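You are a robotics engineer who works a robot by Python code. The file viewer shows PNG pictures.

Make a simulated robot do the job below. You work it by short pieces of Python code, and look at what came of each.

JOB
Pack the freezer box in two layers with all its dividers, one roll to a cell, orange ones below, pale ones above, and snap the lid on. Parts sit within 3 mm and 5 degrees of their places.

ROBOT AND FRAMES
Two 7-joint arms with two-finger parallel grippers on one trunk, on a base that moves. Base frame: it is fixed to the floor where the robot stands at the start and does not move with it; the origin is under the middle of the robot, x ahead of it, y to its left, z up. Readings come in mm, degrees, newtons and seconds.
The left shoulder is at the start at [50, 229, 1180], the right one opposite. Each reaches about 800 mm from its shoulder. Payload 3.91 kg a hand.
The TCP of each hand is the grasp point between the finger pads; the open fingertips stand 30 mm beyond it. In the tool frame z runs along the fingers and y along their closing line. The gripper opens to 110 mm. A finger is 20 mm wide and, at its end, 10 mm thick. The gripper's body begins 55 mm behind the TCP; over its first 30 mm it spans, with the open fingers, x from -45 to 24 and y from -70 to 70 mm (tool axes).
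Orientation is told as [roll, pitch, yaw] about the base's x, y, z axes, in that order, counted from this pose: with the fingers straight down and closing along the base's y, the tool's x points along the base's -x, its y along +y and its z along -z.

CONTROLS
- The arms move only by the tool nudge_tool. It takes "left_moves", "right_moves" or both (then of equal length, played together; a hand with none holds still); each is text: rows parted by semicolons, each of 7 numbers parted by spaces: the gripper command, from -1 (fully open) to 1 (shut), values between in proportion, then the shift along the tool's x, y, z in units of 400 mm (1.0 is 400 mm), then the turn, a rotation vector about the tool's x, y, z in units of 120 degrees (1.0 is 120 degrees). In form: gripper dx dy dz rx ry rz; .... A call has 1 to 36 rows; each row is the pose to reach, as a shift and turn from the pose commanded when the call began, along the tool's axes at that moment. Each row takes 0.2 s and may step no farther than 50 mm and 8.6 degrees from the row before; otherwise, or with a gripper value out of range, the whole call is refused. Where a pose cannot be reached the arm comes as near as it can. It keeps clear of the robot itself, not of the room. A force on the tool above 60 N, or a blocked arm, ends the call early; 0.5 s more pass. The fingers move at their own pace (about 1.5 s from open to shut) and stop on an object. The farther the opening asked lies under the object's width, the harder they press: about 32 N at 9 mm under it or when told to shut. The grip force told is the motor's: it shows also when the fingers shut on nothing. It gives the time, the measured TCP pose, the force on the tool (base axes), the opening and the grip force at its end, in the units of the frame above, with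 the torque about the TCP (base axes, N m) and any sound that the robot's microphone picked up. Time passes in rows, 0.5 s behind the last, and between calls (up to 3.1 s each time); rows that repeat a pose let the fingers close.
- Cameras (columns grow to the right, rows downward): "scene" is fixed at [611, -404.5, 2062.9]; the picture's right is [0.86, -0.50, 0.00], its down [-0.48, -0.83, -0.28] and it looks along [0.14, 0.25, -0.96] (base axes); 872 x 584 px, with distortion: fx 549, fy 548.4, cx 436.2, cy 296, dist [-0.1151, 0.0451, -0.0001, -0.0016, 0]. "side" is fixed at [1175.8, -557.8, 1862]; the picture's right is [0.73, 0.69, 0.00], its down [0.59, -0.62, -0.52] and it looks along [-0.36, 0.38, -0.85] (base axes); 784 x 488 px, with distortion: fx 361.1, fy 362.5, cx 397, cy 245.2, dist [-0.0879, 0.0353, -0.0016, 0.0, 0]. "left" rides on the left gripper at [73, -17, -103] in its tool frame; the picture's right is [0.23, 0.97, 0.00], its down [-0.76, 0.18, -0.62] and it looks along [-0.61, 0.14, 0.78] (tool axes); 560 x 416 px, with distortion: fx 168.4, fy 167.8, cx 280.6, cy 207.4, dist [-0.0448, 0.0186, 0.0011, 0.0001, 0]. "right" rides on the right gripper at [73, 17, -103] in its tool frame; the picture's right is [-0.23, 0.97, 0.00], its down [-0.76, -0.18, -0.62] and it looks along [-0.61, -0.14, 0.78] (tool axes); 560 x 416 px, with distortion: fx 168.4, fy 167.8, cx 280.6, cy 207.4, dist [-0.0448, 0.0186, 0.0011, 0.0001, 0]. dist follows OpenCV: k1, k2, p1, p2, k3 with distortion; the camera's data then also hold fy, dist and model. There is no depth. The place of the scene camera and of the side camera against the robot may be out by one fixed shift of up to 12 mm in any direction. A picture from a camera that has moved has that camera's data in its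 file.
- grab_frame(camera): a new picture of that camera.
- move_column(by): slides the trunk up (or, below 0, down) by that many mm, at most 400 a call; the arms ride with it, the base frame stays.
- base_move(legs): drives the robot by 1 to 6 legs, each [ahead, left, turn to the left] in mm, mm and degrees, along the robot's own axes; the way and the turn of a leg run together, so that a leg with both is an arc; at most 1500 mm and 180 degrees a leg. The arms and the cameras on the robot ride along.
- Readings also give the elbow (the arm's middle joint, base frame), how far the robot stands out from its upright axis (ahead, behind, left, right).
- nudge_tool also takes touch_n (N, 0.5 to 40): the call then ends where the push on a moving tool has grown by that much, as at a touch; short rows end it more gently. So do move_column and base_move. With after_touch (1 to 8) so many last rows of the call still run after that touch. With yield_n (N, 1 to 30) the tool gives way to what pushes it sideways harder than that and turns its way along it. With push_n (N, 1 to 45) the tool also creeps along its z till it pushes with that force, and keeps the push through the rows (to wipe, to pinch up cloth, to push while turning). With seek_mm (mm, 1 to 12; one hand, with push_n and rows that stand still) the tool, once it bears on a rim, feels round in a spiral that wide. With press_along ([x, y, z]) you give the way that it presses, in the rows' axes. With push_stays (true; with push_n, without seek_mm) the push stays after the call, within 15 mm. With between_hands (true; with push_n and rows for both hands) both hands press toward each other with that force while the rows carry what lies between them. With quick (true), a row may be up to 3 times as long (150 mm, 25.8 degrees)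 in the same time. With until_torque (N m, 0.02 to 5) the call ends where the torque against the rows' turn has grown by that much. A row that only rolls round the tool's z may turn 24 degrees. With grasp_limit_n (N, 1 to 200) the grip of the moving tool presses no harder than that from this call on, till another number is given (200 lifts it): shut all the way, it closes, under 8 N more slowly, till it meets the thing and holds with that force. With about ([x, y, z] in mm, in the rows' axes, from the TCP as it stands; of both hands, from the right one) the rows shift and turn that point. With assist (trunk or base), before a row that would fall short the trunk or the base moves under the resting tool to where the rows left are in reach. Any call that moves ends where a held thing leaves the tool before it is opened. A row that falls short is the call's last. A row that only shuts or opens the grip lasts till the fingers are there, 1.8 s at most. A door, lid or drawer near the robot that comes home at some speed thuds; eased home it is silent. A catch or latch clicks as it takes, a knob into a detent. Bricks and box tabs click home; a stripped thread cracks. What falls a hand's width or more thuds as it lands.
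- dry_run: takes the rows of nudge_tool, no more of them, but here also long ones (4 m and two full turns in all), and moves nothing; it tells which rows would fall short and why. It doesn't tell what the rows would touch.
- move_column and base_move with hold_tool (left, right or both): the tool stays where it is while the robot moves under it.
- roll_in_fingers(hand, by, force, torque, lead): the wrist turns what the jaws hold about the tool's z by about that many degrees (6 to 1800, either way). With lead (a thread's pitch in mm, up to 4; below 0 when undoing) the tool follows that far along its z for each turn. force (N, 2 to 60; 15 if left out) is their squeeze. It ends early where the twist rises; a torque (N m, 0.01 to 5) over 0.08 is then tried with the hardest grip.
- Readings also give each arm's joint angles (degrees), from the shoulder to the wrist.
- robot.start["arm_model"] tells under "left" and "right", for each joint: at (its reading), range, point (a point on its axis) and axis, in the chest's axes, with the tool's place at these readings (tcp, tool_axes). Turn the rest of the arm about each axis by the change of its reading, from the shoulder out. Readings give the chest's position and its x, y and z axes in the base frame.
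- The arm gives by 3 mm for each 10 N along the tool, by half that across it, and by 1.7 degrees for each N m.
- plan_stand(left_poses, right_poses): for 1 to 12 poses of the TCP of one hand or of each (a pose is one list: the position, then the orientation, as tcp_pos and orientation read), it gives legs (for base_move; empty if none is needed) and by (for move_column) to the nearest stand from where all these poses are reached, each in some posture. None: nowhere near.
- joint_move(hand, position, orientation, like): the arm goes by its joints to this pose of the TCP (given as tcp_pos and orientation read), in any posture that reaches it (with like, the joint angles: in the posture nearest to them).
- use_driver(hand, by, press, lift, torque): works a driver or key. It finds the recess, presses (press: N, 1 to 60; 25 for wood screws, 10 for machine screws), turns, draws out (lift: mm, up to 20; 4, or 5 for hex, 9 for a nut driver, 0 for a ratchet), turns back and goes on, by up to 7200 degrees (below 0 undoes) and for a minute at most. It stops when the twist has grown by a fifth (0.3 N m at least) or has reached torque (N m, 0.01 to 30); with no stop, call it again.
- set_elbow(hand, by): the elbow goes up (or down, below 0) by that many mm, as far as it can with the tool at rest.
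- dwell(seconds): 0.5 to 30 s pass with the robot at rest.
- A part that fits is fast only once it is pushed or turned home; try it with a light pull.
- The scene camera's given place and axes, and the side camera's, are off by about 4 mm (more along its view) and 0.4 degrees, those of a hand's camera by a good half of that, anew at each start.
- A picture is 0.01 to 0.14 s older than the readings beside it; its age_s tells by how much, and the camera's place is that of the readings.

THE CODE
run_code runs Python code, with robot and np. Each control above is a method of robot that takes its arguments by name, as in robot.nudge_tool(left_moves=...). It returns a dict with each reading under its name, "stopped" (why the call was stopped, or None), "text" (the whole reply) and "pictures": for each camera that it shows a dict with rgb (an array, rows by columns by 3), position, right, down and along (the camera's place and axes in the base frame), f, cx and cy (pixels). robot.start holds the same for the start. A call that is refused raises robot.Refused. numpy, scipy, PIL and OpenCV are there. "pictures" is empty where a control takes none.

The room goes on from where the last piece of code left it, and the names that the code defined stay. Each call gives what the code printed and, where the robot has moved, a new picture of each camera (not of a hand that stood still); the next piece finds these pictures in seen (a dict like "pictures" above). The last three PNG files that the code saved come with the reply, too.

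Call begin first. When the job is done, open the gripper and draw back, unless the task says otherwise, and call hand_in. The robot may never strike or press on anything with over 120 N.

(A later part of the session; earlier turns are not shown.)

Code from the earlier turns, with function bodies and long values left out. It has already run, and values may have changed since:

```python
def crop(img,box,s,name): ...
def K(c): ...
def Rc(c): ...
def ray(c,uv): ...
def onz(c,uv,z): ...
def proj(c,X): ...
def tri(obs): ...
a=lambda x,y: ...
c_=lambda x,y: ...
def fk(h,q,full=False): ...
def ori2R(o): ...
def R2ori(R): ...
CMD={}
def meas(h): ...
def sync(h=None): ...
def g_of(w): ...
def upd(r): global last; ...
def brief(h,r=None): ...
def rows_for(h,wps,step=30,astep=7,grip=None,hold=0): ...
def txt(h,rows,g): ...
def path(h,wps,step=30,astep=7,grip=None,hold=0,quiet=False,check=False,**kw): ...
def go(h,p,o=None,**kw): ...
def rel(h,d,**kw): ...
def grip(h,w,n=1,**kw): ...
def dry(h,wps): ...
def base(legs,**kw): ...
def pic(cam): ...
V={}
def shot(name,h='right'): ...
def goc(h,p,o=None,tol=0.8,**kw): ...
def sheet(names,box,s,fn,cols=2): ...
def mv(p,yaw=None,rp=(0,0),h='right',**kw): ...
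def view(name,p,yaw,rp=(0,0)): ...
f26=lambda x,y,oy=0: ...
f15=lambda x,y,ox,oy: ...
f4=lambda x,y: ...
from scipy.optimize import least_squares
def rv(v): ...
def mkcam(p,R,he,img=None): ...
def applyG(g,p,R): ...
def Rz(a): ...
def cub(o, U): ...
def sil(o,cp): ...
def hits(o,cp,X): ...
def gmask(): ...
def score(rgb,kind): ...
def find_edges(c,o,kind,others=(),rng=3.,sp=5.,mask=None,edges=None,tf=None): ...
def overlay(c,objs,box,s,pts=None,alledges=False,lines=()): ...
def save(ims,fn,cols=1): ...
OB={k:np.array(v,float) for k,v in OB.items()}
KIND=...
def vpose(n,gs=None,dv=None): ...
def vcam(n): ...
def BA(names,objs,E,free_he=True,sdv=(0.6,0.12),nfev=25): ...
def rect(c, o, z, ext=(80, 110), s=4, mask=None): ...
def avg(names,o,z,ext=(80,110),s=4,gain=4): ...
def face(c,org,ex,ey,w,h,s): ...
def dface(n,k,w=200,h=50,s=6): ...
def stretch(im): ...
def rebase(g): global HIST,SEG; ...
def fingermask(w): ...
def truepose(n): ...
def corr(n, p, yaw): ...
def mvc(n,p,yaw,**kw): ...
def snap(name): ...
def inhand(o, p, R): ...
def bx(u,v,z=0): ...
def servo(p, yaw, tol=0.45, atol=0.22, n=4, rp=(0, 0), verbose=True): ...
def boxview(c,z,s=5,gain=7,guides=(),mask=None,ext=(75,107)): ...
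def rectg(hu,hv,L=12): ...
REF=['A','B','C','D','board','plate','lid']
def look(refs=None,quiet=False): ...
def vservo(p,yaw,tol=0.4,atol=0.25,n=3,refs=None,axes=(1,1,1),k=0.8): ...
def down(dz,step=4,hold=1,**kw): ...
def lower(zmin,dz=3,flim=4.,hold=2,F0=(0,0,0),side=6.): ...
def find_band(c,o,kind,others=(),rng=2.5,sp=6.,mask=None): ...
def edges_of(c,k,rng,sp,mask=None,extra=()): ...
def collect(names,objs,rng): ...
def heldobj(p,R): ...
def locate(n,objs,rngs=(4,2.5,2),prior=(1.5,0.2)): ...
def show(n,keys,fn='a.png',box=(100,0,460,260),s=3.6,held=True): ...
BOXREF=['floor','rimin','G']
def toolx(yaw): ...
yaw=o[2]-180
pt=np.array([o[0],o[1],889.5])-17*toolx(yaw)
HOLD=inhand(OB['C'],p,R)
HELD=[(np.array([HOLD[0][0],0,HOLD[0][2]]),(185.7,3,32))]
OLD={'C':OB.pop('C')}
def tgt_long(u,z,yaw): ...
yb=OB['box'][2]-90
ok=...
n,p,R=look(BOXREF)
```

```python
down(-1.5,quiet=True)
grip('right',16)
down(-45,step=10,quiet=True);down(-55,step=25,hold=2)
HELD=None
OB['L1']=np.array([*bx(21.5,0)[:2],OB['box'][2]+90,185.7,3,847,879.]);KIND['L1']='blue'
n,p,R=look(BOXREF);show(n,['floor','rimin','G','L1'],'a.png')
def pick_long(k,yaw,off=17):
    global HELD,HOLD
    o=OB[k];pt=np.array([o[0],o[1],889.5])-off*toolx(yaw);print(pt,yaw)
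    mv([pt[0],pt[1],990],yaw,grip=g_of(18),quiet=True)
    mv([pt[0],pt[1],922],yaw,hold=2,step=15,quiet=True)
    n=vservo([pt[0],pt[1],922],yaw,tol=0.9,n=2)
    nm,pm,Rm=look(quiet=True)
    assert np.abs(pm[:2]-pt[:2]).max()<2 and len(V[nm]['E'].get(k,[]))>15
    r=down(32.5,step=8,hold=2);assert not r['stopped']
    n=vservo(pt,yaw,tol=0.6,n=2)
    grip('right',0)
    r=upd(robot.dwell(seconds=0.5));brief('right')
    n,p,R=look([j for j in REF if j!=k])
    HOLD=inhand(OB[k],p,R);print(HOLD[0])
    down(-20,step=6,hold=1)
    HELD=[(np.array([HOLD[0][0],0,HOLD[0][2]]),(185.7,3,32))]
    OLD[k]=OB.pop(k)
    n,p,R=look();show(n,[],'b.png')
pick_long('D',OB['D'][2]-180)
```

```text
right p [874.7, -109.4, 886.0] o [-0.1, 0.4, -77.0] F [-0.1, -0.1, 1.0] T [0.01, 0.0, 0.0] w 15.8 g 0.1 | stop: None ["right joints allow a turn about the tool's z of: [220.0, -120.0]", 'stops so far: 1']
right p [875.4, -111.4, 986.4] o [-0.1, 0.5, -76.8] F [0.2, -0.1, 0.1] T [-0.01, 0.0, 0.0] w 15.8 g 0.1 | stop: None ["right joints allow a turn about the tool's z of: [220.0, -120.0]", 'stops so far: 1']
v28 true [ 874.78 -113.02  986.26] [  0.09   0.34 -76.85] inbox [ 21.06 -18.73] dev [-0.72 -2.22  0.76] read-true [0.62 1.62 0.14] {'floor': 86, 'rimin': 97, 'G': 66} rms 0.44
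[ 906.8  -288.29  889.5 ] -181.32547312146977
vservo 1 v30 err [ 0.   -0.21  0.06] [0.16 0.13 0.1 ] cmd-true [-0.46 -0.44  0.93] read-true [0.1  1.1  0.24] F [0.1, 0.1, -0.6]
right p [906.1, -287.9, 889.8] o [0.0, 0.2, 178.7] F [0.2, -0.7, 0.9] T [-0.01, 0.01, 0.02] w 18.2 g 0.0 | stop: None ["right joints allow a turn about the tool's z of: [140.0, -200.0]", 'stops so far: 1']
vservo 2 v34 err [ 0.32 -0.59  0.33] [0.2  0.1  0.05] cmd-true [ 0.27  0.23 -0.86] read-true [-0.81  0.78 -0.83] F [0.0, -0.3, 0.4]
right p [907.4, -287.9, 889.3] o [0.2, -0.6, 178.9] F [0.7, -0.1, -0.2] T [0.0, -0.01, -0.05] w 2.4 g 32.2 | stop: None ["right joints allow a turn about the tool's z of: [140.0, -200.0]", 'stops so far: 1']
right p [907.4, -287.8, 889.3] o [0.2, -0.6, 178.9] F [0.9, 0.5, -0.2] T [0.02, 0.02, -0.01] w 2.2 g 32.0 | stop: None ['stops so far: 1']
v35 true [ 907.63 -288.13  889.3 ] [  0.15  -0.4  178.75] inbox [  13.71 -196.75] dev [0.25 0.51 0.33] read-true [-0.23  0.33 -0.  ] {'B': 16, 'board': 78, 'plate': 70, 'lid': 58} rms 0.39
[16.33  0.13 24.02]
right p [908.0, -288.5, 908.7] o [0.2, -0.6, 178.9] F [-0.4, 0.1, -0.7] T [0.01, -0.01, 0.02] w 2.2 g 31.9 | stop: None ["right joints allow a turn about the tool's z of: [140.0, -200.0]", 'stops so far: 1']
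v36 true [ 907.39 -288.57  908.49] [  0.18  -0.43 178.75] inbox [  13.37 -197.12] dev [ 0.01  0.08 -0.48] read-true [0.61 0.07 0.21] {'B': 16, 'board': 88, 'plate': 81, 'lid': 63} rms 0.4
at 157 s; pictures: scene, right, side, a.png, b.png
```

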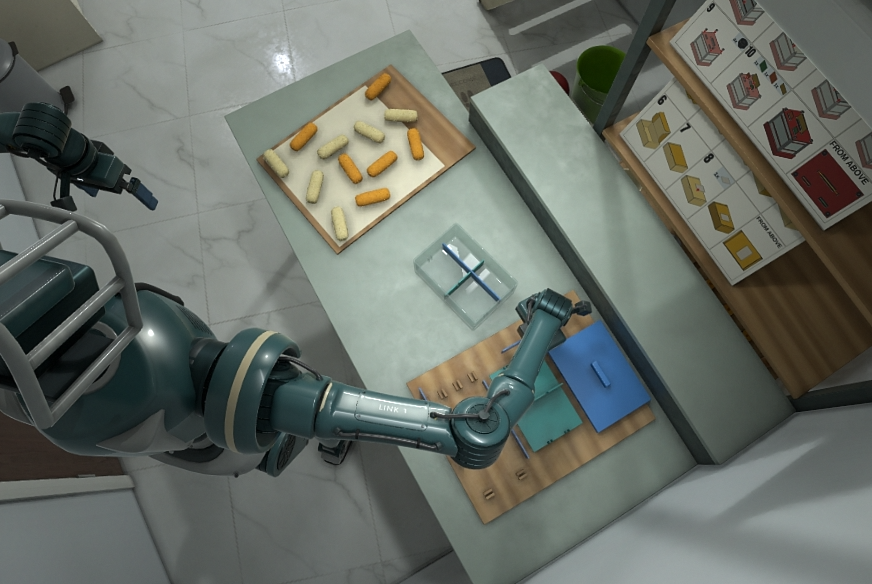

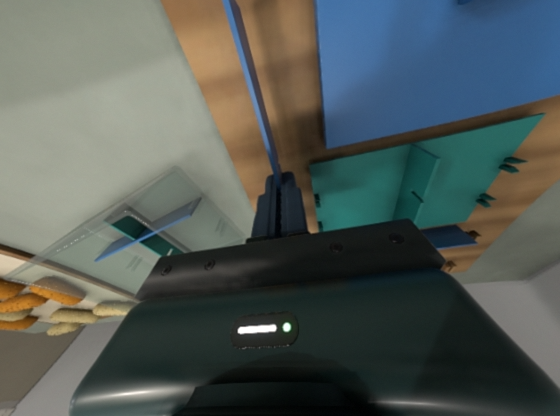

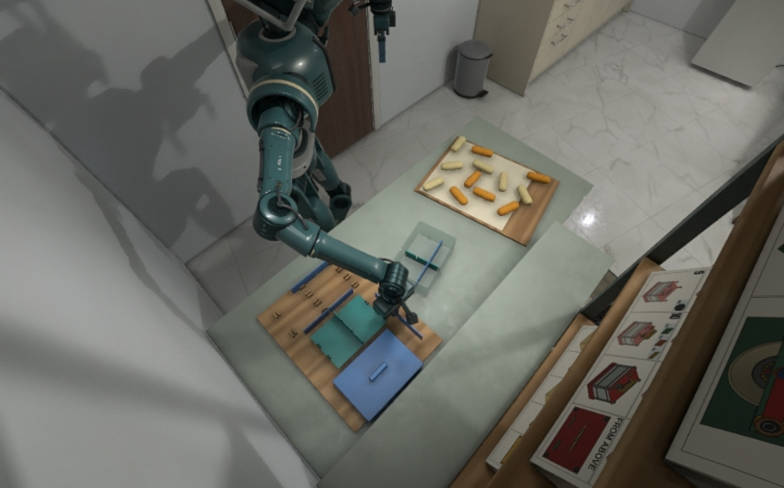

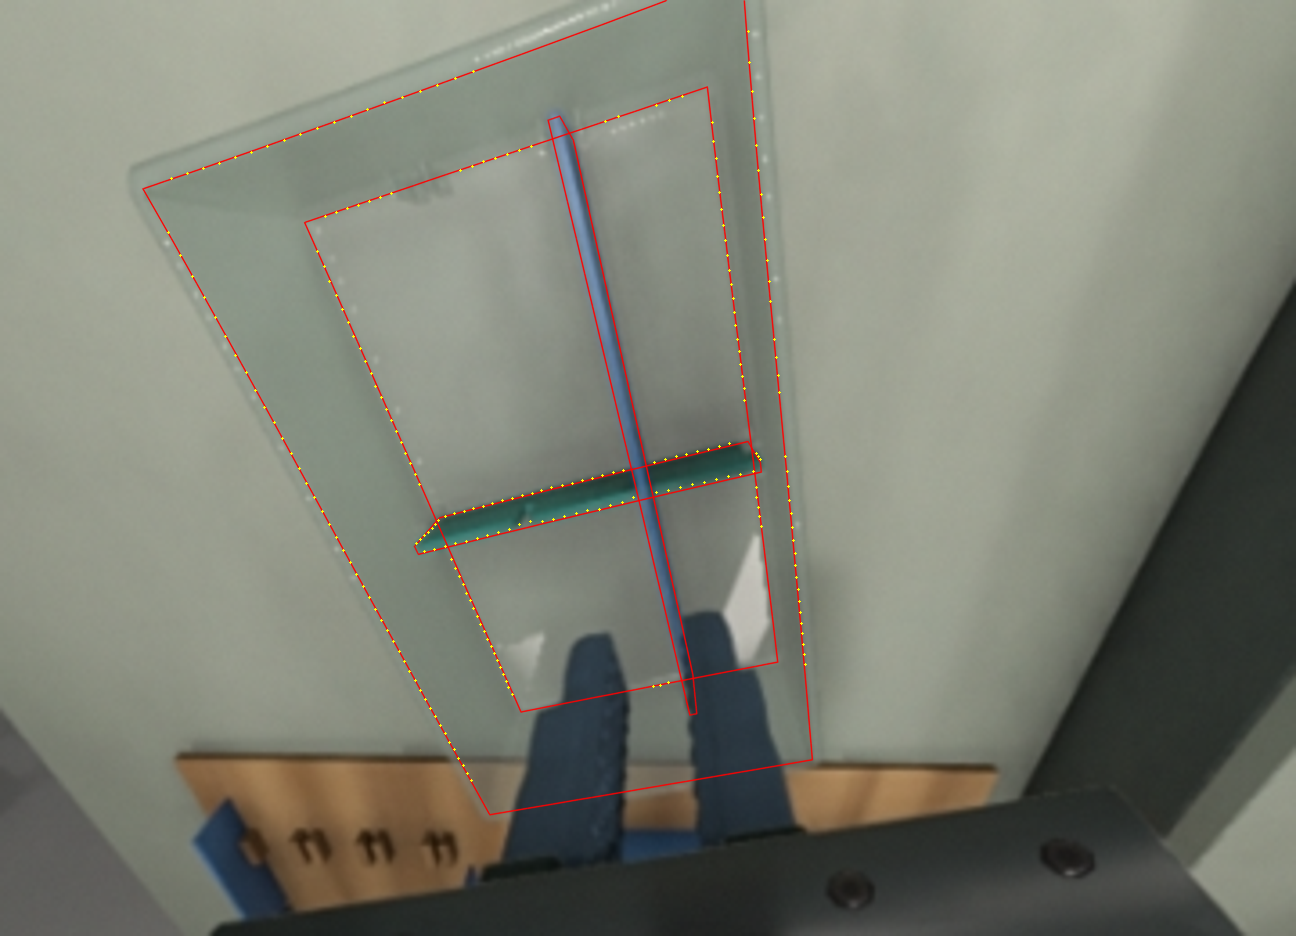

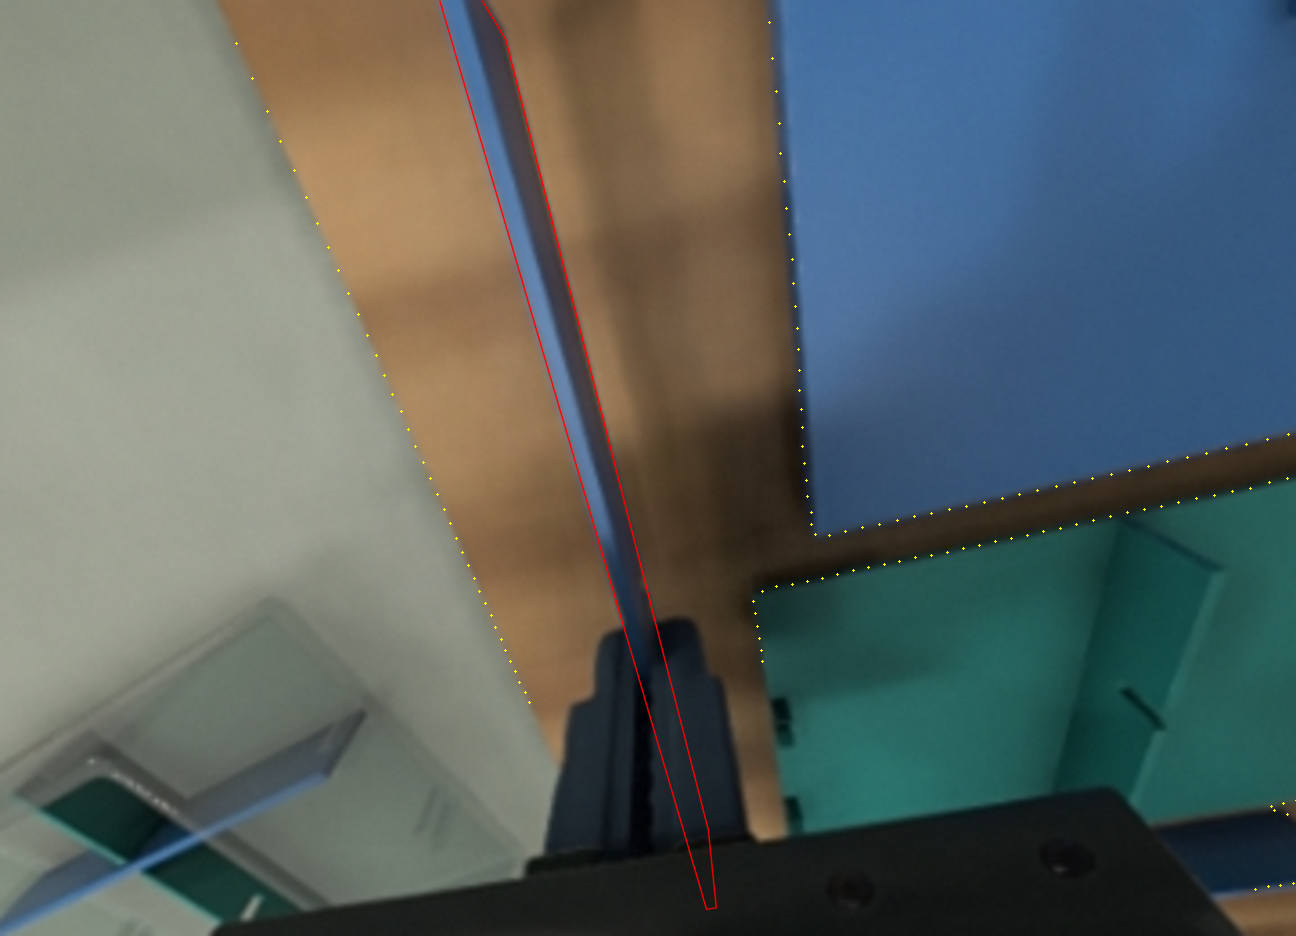

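```python
def place_long(u,zseat,refs):
    yb=OB['box'][2]-90
    go('right',[*CMD['right'][0][:2],995],step=20,quiet=True)
    mv(tgt_long(u,995,yb),yb,step=20,quiet=True)
    mv(tgt_long(u,966,yb),yb,step=10,hold=2,quiet=True)
    n=vservo(tgt_long(u,966,yb),yb,tol=0.5,n=3,refs=refs)
    ok=lower(max(950,zseat+37),dz=5,flim=2.5)
    if ok:
        if CMD['right'][0][2]>zseat+38: down(CMD['right'][0][2]-zseat-37,step=5,hold=2,quiet=True)
        n=vservo(tgt_long(u,zseat+37,yb),yb,tol=0.5,n=3,refs=refs)
        ok=lower(zseat+3,dz=4,flim=3) and lower(zseat-4,dz=1.5,flim=3.5)
    n,p,R=look(refs);show(n,refs)
place_long(-21.5,887,BOXREF+['L1'])
```

```text
vservo 3 v40 err [0.22 0.86 0.73] [-0.06  0.09 -0.2 ] cmd-true [ 0.25  0.3  -0.34] read-true [0.41 1.59 0.07] F [-0.2, -0.4, -0.4]
cmdz 961.4 [834.1, -118.2, 961.4] F [ 0.4 -0.1  0.2] T [0.0, 0.01, 0.02]  
cmdz 956.4 [833.6, -118.7, 957.0] F [ 0.5 -1.1  3. ] T [0.28, 0.06, -0.02]  
v41 true [ 833.19 -119.52  957.41] [  0.02   0.59 -77.35] inbox [-20.93 -15.72] dev [-0.05 -0.43  1.03] read-true [ 0.41  0.82 -0.41] {'floor': 72, 'rimin': 82, 'G': 56, 'L1': 93} rms 0.54
at 168 s; pictures: scene, right, side, a.png
```

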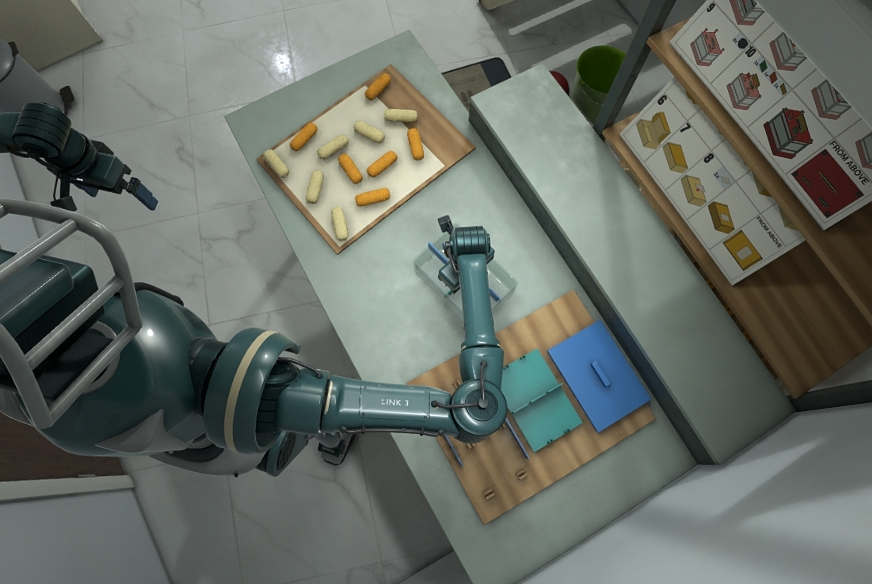

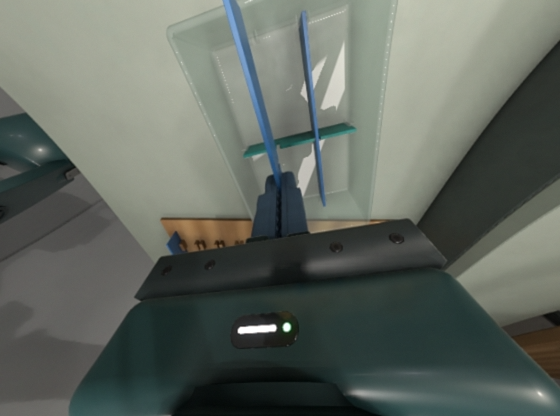

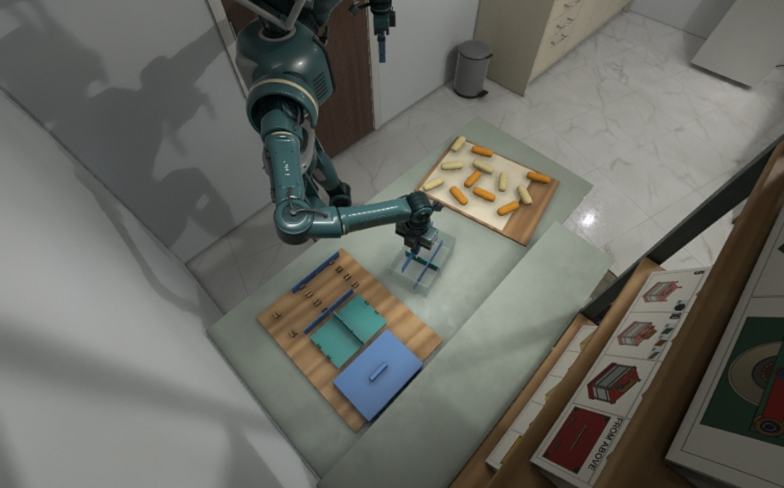

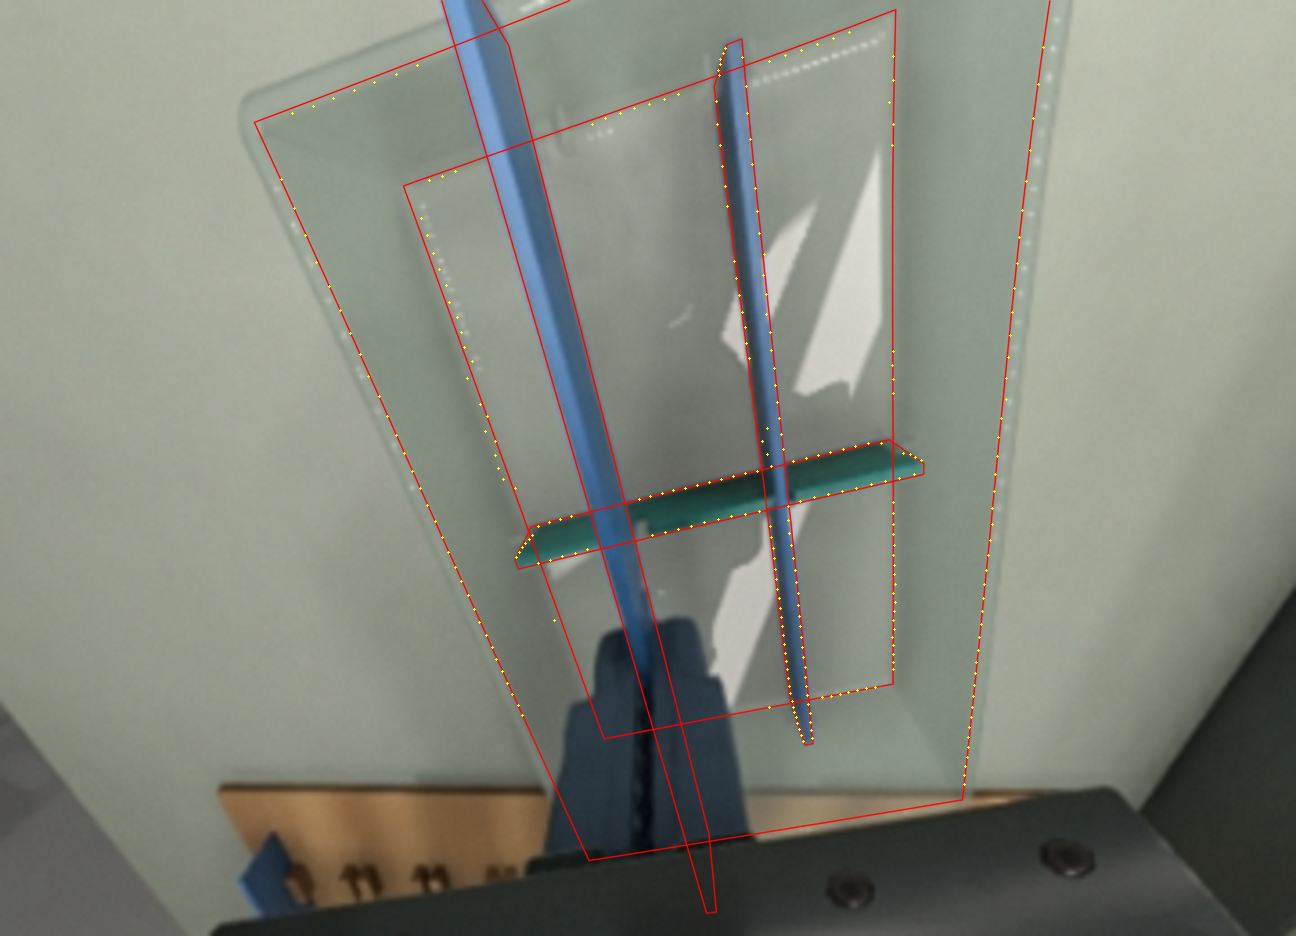

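```python
down(-7,step=4,hold=2)
n,p,R=look(['floor','rimin']);show(n,['floor','rimin','G','L1'],'a.png')
look(['G','L1']);look(['board','A'])
sheet(['v22','v40','v41',n],(205,0,275,60),9,'b.png',2)
sheet(['v22','v40','v41',n],(255,140,305,200),9,'c.png',4)
```

```text
right p [832.4, -118.5, 962.8] o [0.0, 0.1, -77.1] F [-1.2, 0.0, -0.5] T [0.0, 0.03, 0.01] w 2.2 g 31.4 | stop: None ["right joints allow a turn about the tool's z of: [210.0, -130.0]", 'stops so far: 1']
v42 true [ 832.38 -119.23  963.37] [ -0.03   0.06 -77.11] inbox [-21.66 -15.26] dev [-0.87 -0.14 -0.01] read-true [ 0.02  0.73 -0.57] {'floor': 70, 'rimin': 82} rms 0.43
v43 true [ 832.56 -120.09  964.04] [ -0.02   0.13 -77.21] inbox [-21.67 -16.13] dev [-0.68 -1.    0.66] read-true [-0.16  1.59 -1.24] {'G': 55, 'L1': 96} rms 0.44
v44 true [ 832.66 -119.11  963.41] [  0.01   0.09 -77.06] inbox [-21.35 -15.19] dev [-0.58 -0.02  0.03] read-true [-0.26  0.61 -0.61] {'board': 47, 'A': 15} rms 0.27
at 169 s; pictures: scene, right, side, a.png, b.png, c.png
```

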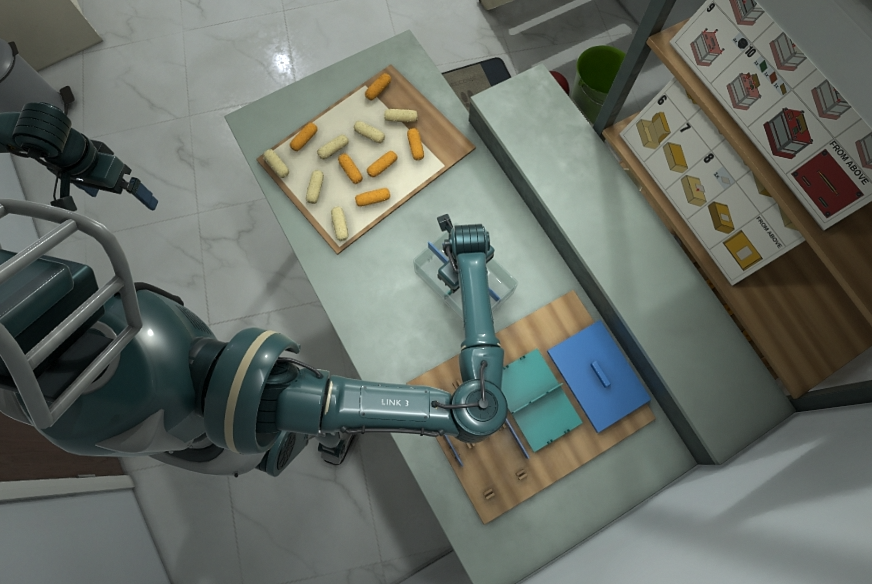

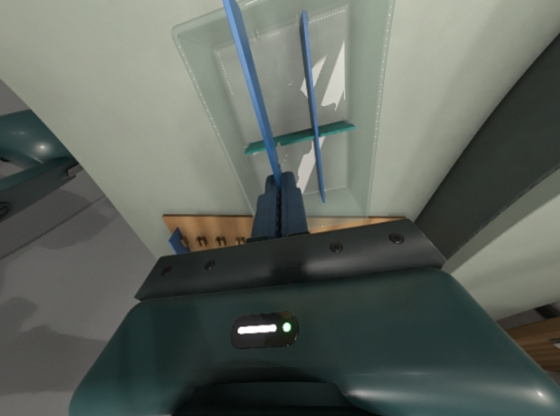

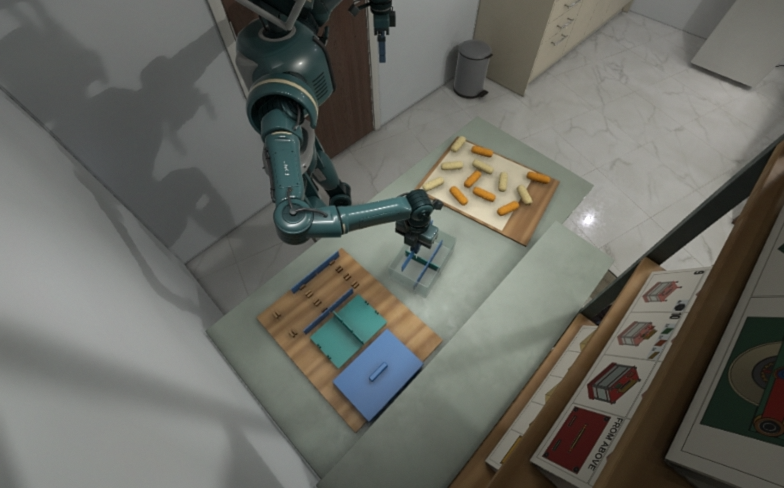

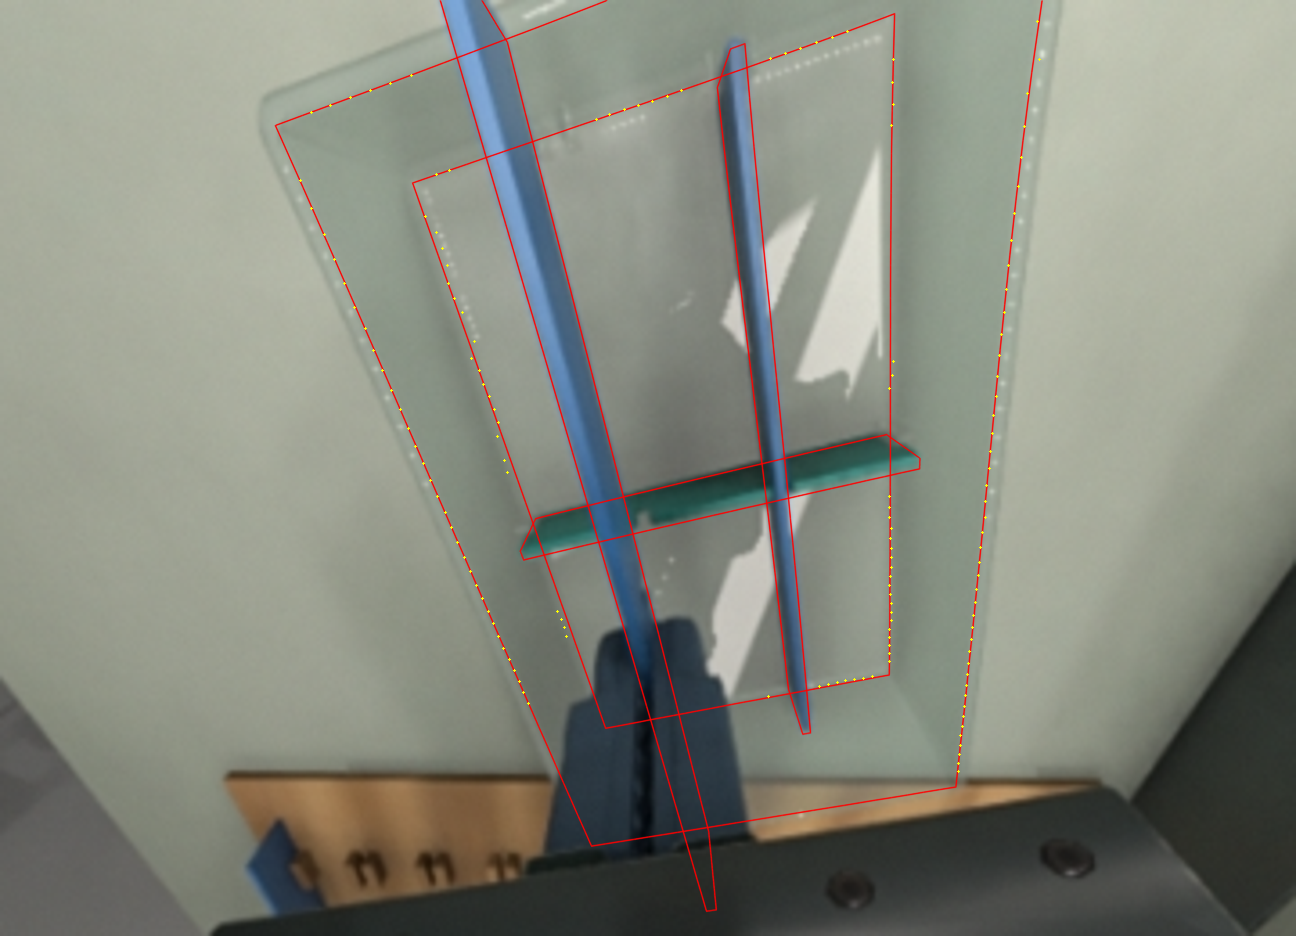

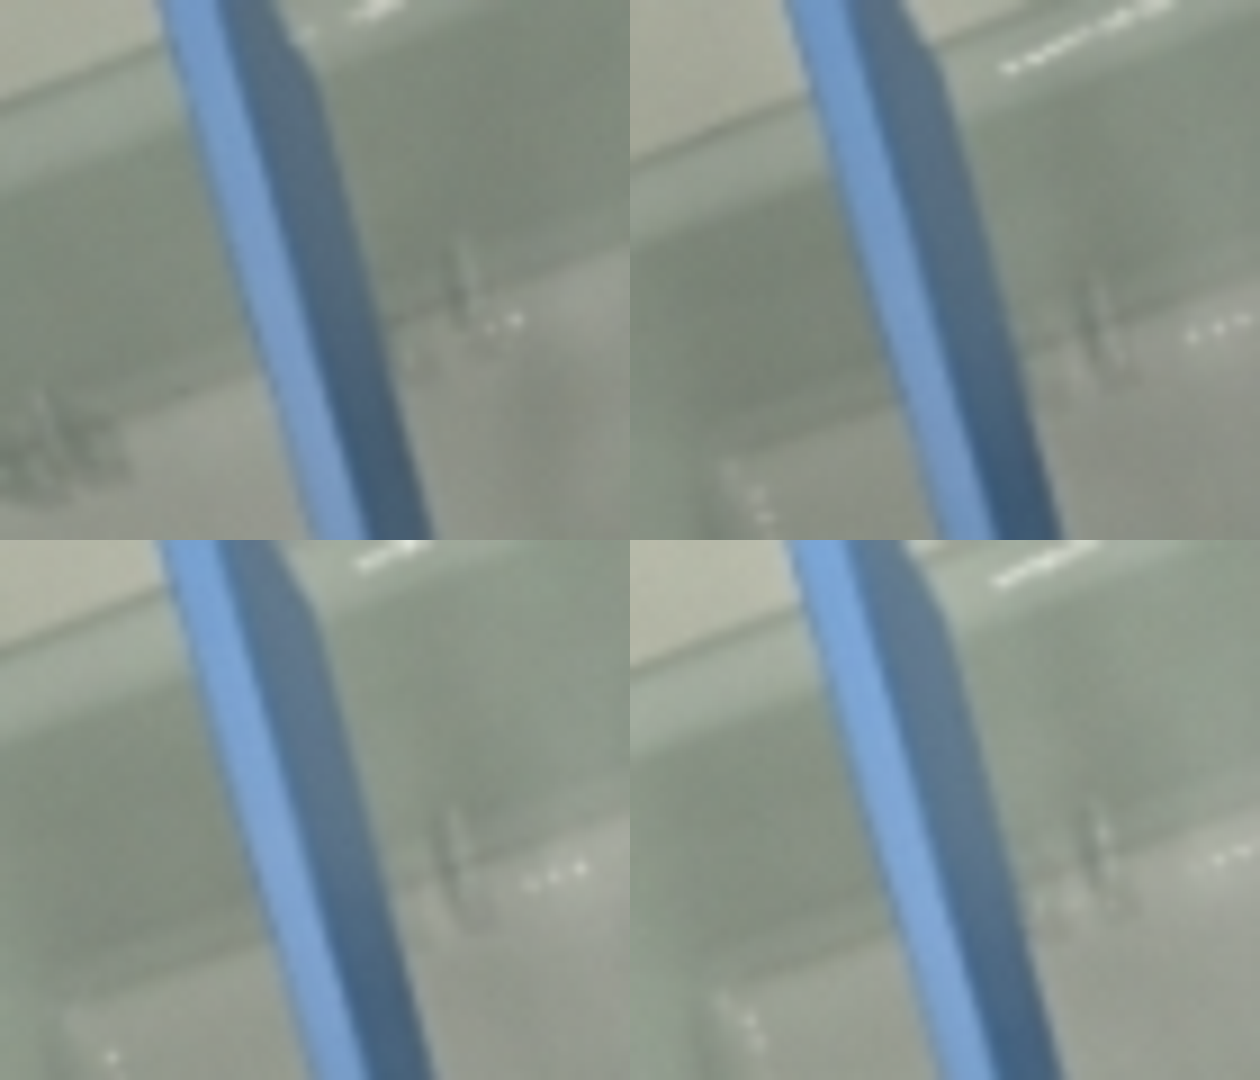

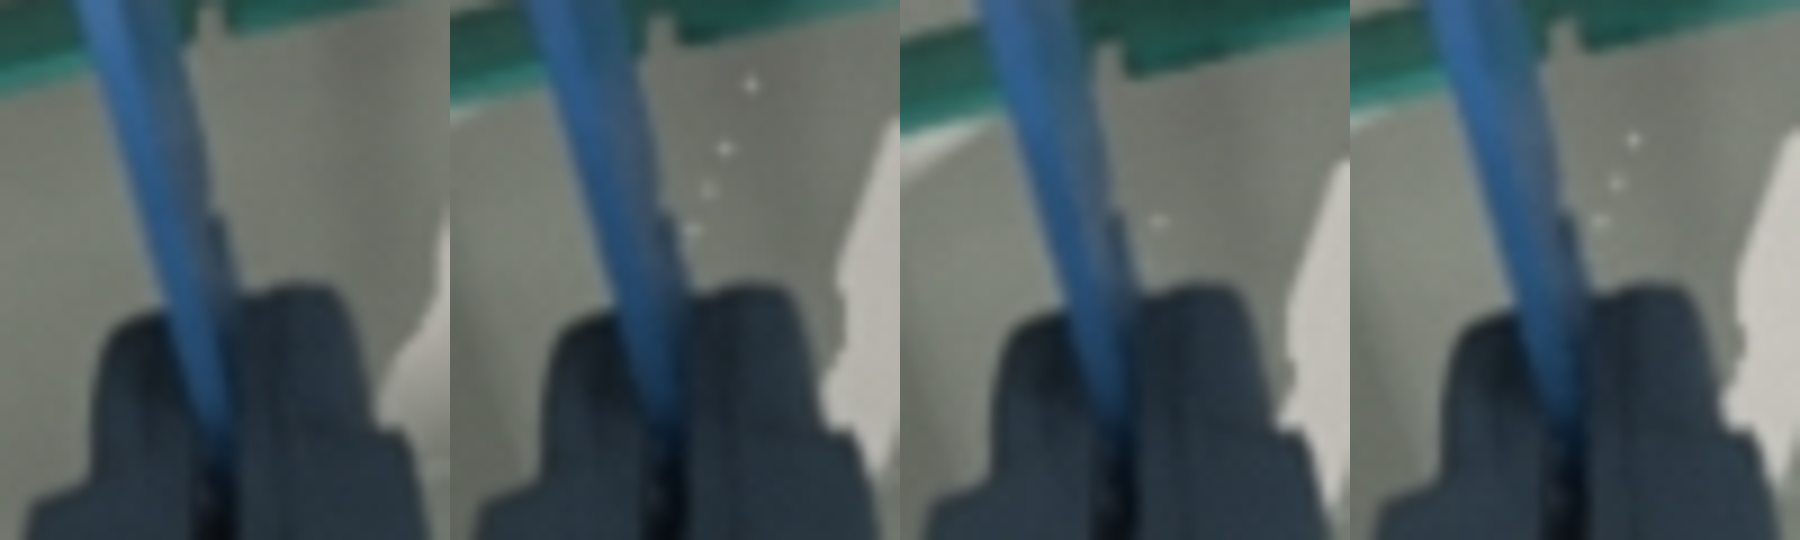

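```python
RIMREF=['floor','rimin']
yb=OB['box'][2]-90
n=vservo(bx(-21.5,-17.0,963),yb,tol=0.5,n=3,refs=RIMREF)
ok=lower(950,dz=3,flim=2.)
if ok:
    down(CMD['right'][0][2]-924,step=5,hold=2)
    n=vservo(tgt_long(-21.5,924,yb),yb,tol=0.5,n=3,refs=['G','L1','floor'])
    ok=lower(890,dz=4,flim=3) and lower(883,dz=1.5,flim=3.5)
n,p,R=look(BOXREF+['L1']);show(n,BOXREF+['L1'])
```

```text
vservo 1 v46 err [0.14 0.24 0.34] [ 0.07  0.04 -0.1 ] cmd-true [ 0.61  0.27 -0.28] read-true [ 0.94  0.05 -0.84] F [-0.1, 0.2, -0.2]
cmdz 960.1 [834.0, -119.4, 960.4] F [ 0.6  0.  -0.3] T [0.04, -0.02, -0.01]  
cmdz 957.1 [834.3, -120.6, 958.1] F [ 0.   0.  -1.5] T [-0.01, -0.02, 0.01]  
cmdz 954.1 [833.4, -118.5, 954.1] F [ 1.   0.6 -0.5] T [-0.01, 0.01, -0.03]  
cmdz 951.1 [833.8, -119.2, 953.0] F [-0.5  0.  -0.1] T [0.01, 0.03, 0.02]  
cmdz 950.0 [834.3, -119.2, 950.7] F [ 0.4  0.3 -0.6] T [-0.03, 0.0, -0.01]  
right p [833.0, -118.6, 923.5] o [0.0, 0.1, -77.1] F [0.1, -0.8, -0.1] T [0.08, 0.01, 0.03] w 2.2 g 32.3 | stop: None ["right joints allow a turn about the tool's z of: [210.0, -130.0]", 'stops so far: 1']
vservo 2 v49 err [-0.06  0.03  0.37] [0.18 0.1  0.23] cmd-true [ 0.57  0.07 -1.57] read-true [ 1.59  1.62 -1.17] F [-0.7, 0.6, -0.8]
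cmdz 918.8 [834.3, -119.4, 919.1] F [ 0.5 -0.7 -0.9] T [0.01, 0.0, -0.04]  
cmdz 914.8 [833.0, -119.7, 915.8] F [ 0.   0.3 -0.2] T [-0.02, -0.01, -0.03]  
cmdz 910.8 [833.5, -118.6, 909.7] F [-1.2 -0.8  0.8] T [-0.02, -0.01, 0.02]  
cmdz 906.8 [834.2, -118.4, 906.1] F [-0.6  0.7  0.2] T [-0.05, 0.0, -0.06]  
cmdz 902.8 [832.8, -120.8, 901.6] F [-0.6  0.2 -0.9] T [-0.02, -0.03, -0.03]  
cmdz 898.8 [833.3, -120.5, 897.4] F [-1.   0.5 -0.7] T [-0.02, 0.0, -0.05]  
cmdz 894.8 [834.3, -120.2, 895.1] F [-0.2 -0.2 -1.6] T [0.0, 0.0, -0.06]  
cmdz 890.8 [833.7, -120.8, 892.0] F [-0.9  0.7  0.6] T [-0.04, 0.06, -0.09]  
cmdz 890.0 [833.9, -121.1, 892.0] F [-1.4  0.9  0. ] T [-0.01, 0.02, -0.11]  
cmdz 888.5 [833.9, -119.7, 888.7] F [-1.5 -0.8  0.9] T [-0.01, 0.07, -0.06]  
cmdz 887.0 [833.5, -118.7, 887.6] F [-1.2 -0.2  0.7] T [-0.03, -0.01, -0.03]  
cmdz 885.5 [834.6, -119.3, 885.2] F [0.1 0.8 1.2] T [-0.11, -0.02, -0.02]  
cmdz 884.0 [834.5, -119.2, 884.9] F [-0.4  1.3  4.3] T [-0.27, -0.07, -0.04]  
v50 true [ 833.26 -121.31  885.35] [  0.05  -0.27 -76.94] inbox [-21.26 -17.47] dev [-0.01 -1.15  1.35] read-true [ 1.24  2.11 -0.45] {'floor': 55, 'rimin': 35, 'G': 40, 'L1': 55} rms 0.44
at 187 s; pictures: scene, right, side, a.png
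```

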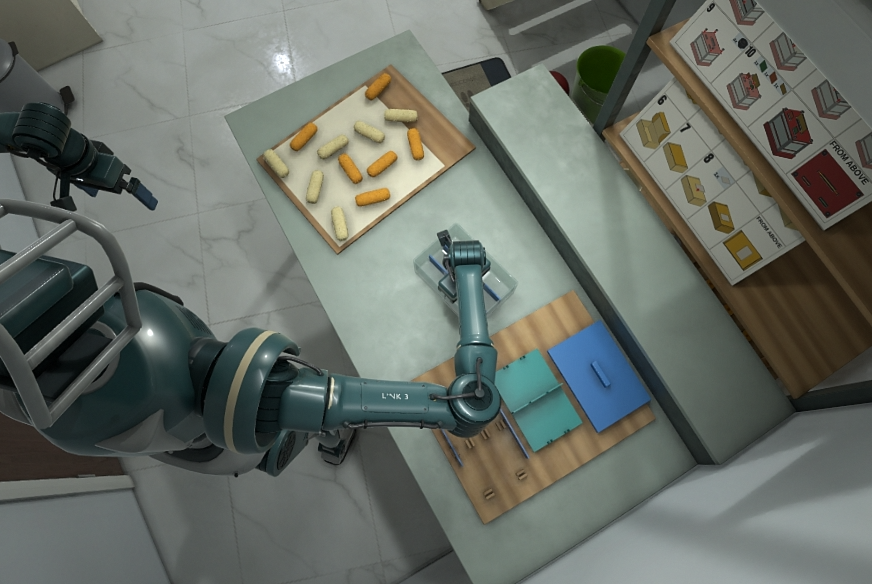

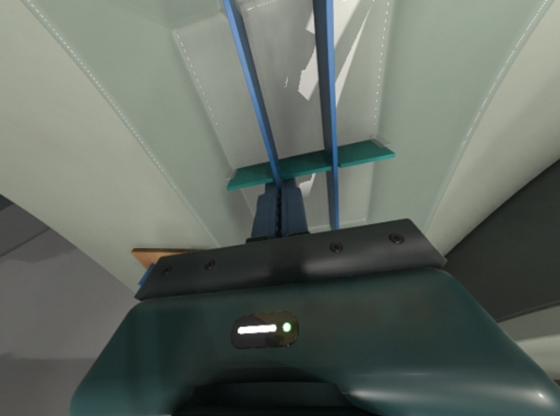

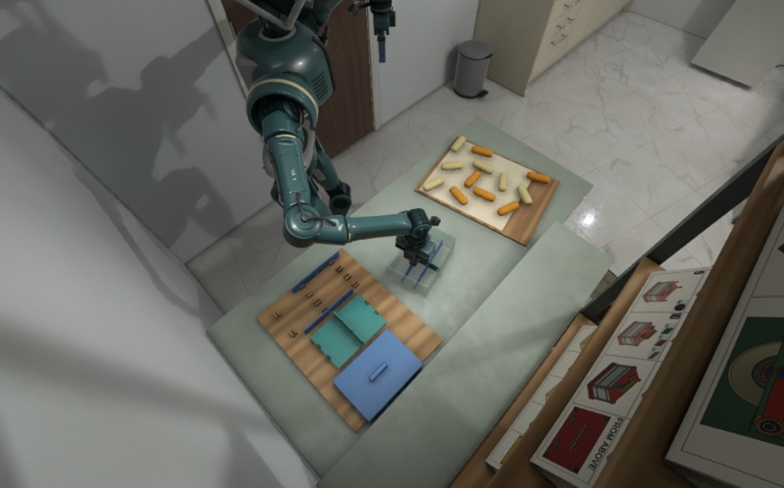

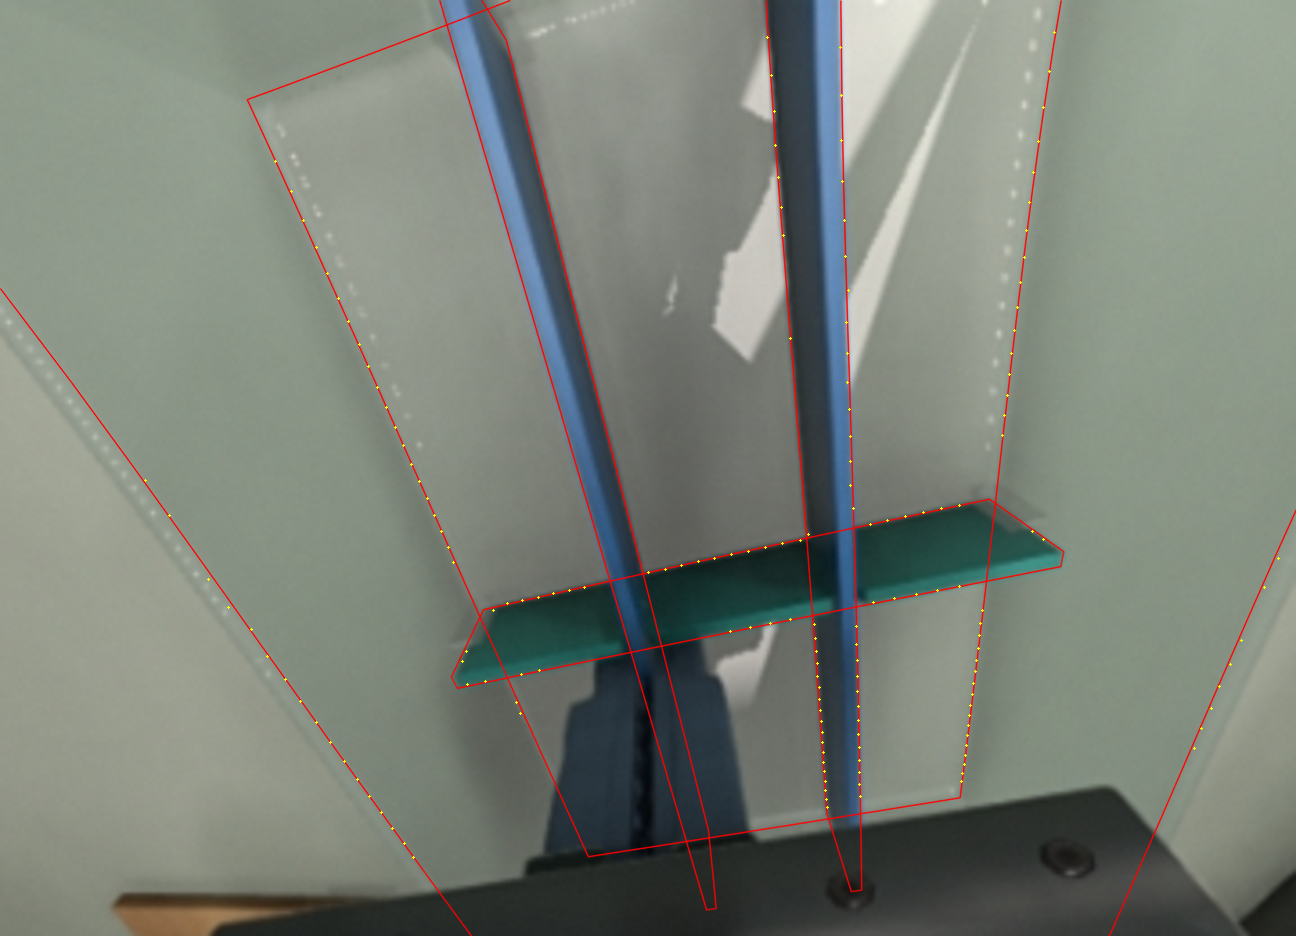

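```python
down(-1.5,quiet=True)
grip('right',16)
down(-45,step=10,quiet=True);down(-55,step=25,hold=2,quiet=True)
HELD=None
OB['L2']=np.array([*bx(-21.5,0)[:2],OB['box'][2]+90,185.7,3,847,879.]);KIND['L2']='blue'
grip('right',110)
nn=[]
for i,(u,v,z,yaw) in enumerate([(0,-10,990,-77),(20,0,985,13),(0,0,985,-120),(-20,0,985,-167),(0,10,990,-257)]):
    mv(bx(u,v,z),yaw,hold=2,quiet=True);snap('r%d'%i);nn.append('r%d'%i)
fixed={k:OB[k].copy() for k in OB}
objs=['floor','rimin','G','L1','L2']
for n in nn: locate(n,['floor','rimin'])
def fitobj(names,k,free=(0,1,2,6),rng=2.5):
    o0=OB[k].copy()
    for it in range(2):
        Es={n:edges_of(vcam(n),k,rng,4,fingermask(V[n]['w'])) for n in names}
        def res(x):
            o=OB[k].copy();o[list(free)]=x
            if 5 not in free: o[5]=o0[5]+o[6]-o0[6]
            out=[(x-o0[list(free)])/5]
            for n,e in Es.items():
                if len(e):
                    r=((proj(vcam(n),cub(o,e[:,:3]))-e[:,3:5])*e[:,5:7]).sum(1)/0.35;out.append(np.sign(r)*np.sqrt(np.log1p(r*r)))
            return np.concatenate(out)
        s=least_squares(res,OB[k][list(free)]);OB[k][list(free)]=s.x
        if 5 not in free: OB[k][5]=o0[5]+OB[k][6]-o0[6]
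    b=OB['box'];print(k,OB[k],'inbox',(Rz(b[2]).T@np.r_[OB[k][:2]-b[:2],0])[:2],'n',sum(map(len,Es.values())))
for k in['G','L1','L2']: fitobj(nn,k)
save([overlay(vcam(n),[OB[k] for k in objs],(100,0,460,240),2.2) for n in ['r0','r1','r3','r4']],'a.png',2)
```

```text
right p [832.5, -118.6, 884.6] o [0.0, -0.5, -76.9] F [0.3, 0.6, 0.1] T [0.02, -0.01, -0.01] w 16.0 g 0.0 | stop: None ["right joints allow a turn about the tool's z of: [210.0, -130.0]", 'stops so far: 1']
right p [834.7, -118.6, 984.3] o [0.0, -0.3, -76.9] F [0.2, 0.1, 0.4] T [-0.06, -0.01, 0.0] w 109.5 g 0.1 | stop: None ["right joints allow a turn about the tool's z of: [210.0, -130.0]", 'stops so far: 1']
r0 dev [-0.16  0.6  -0.68 -0.01  0.09  0.17] n {'floor': 101, 'rimin': 124} rms 0.44
r1 dev [ 0.02 -0.17 -0.07  0.15  0.22 -0.06] n {'floor': 72, 'rimin': 96} rms 0.41
r2 dev [-0.48 -0.21 -0.23  0.09 -0.03 -0.15] n {'floor': 71, 'rimin': 121} rms 0.36
r3 dev [-0.05  0.24 -0.72  0.02 -0.1   0.09] n {'floor': 70, 'rimin': 119} rms 0.46
r4 dev [ 0.39 -0.02 -0.06 -0.14  0.19 -0.21] n {'floor': 115, 'rimin': 139} rms 0.47
G [850.5  -99.15  12.99 122.4    3.   844.87 876.47] inbox [0.52 0.24] n 313
L1 [870.94 -94.01 103.17 185.7    3.   845.61 877.61] inbox [21.59  0.65] n 491
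L2 [ 829.23 -103.32  103.11  185.7     3.    845.38  877.38] inbox [-21.14   0.96] n 463
at 206 s; pictures: scene, right, side, a.png
```

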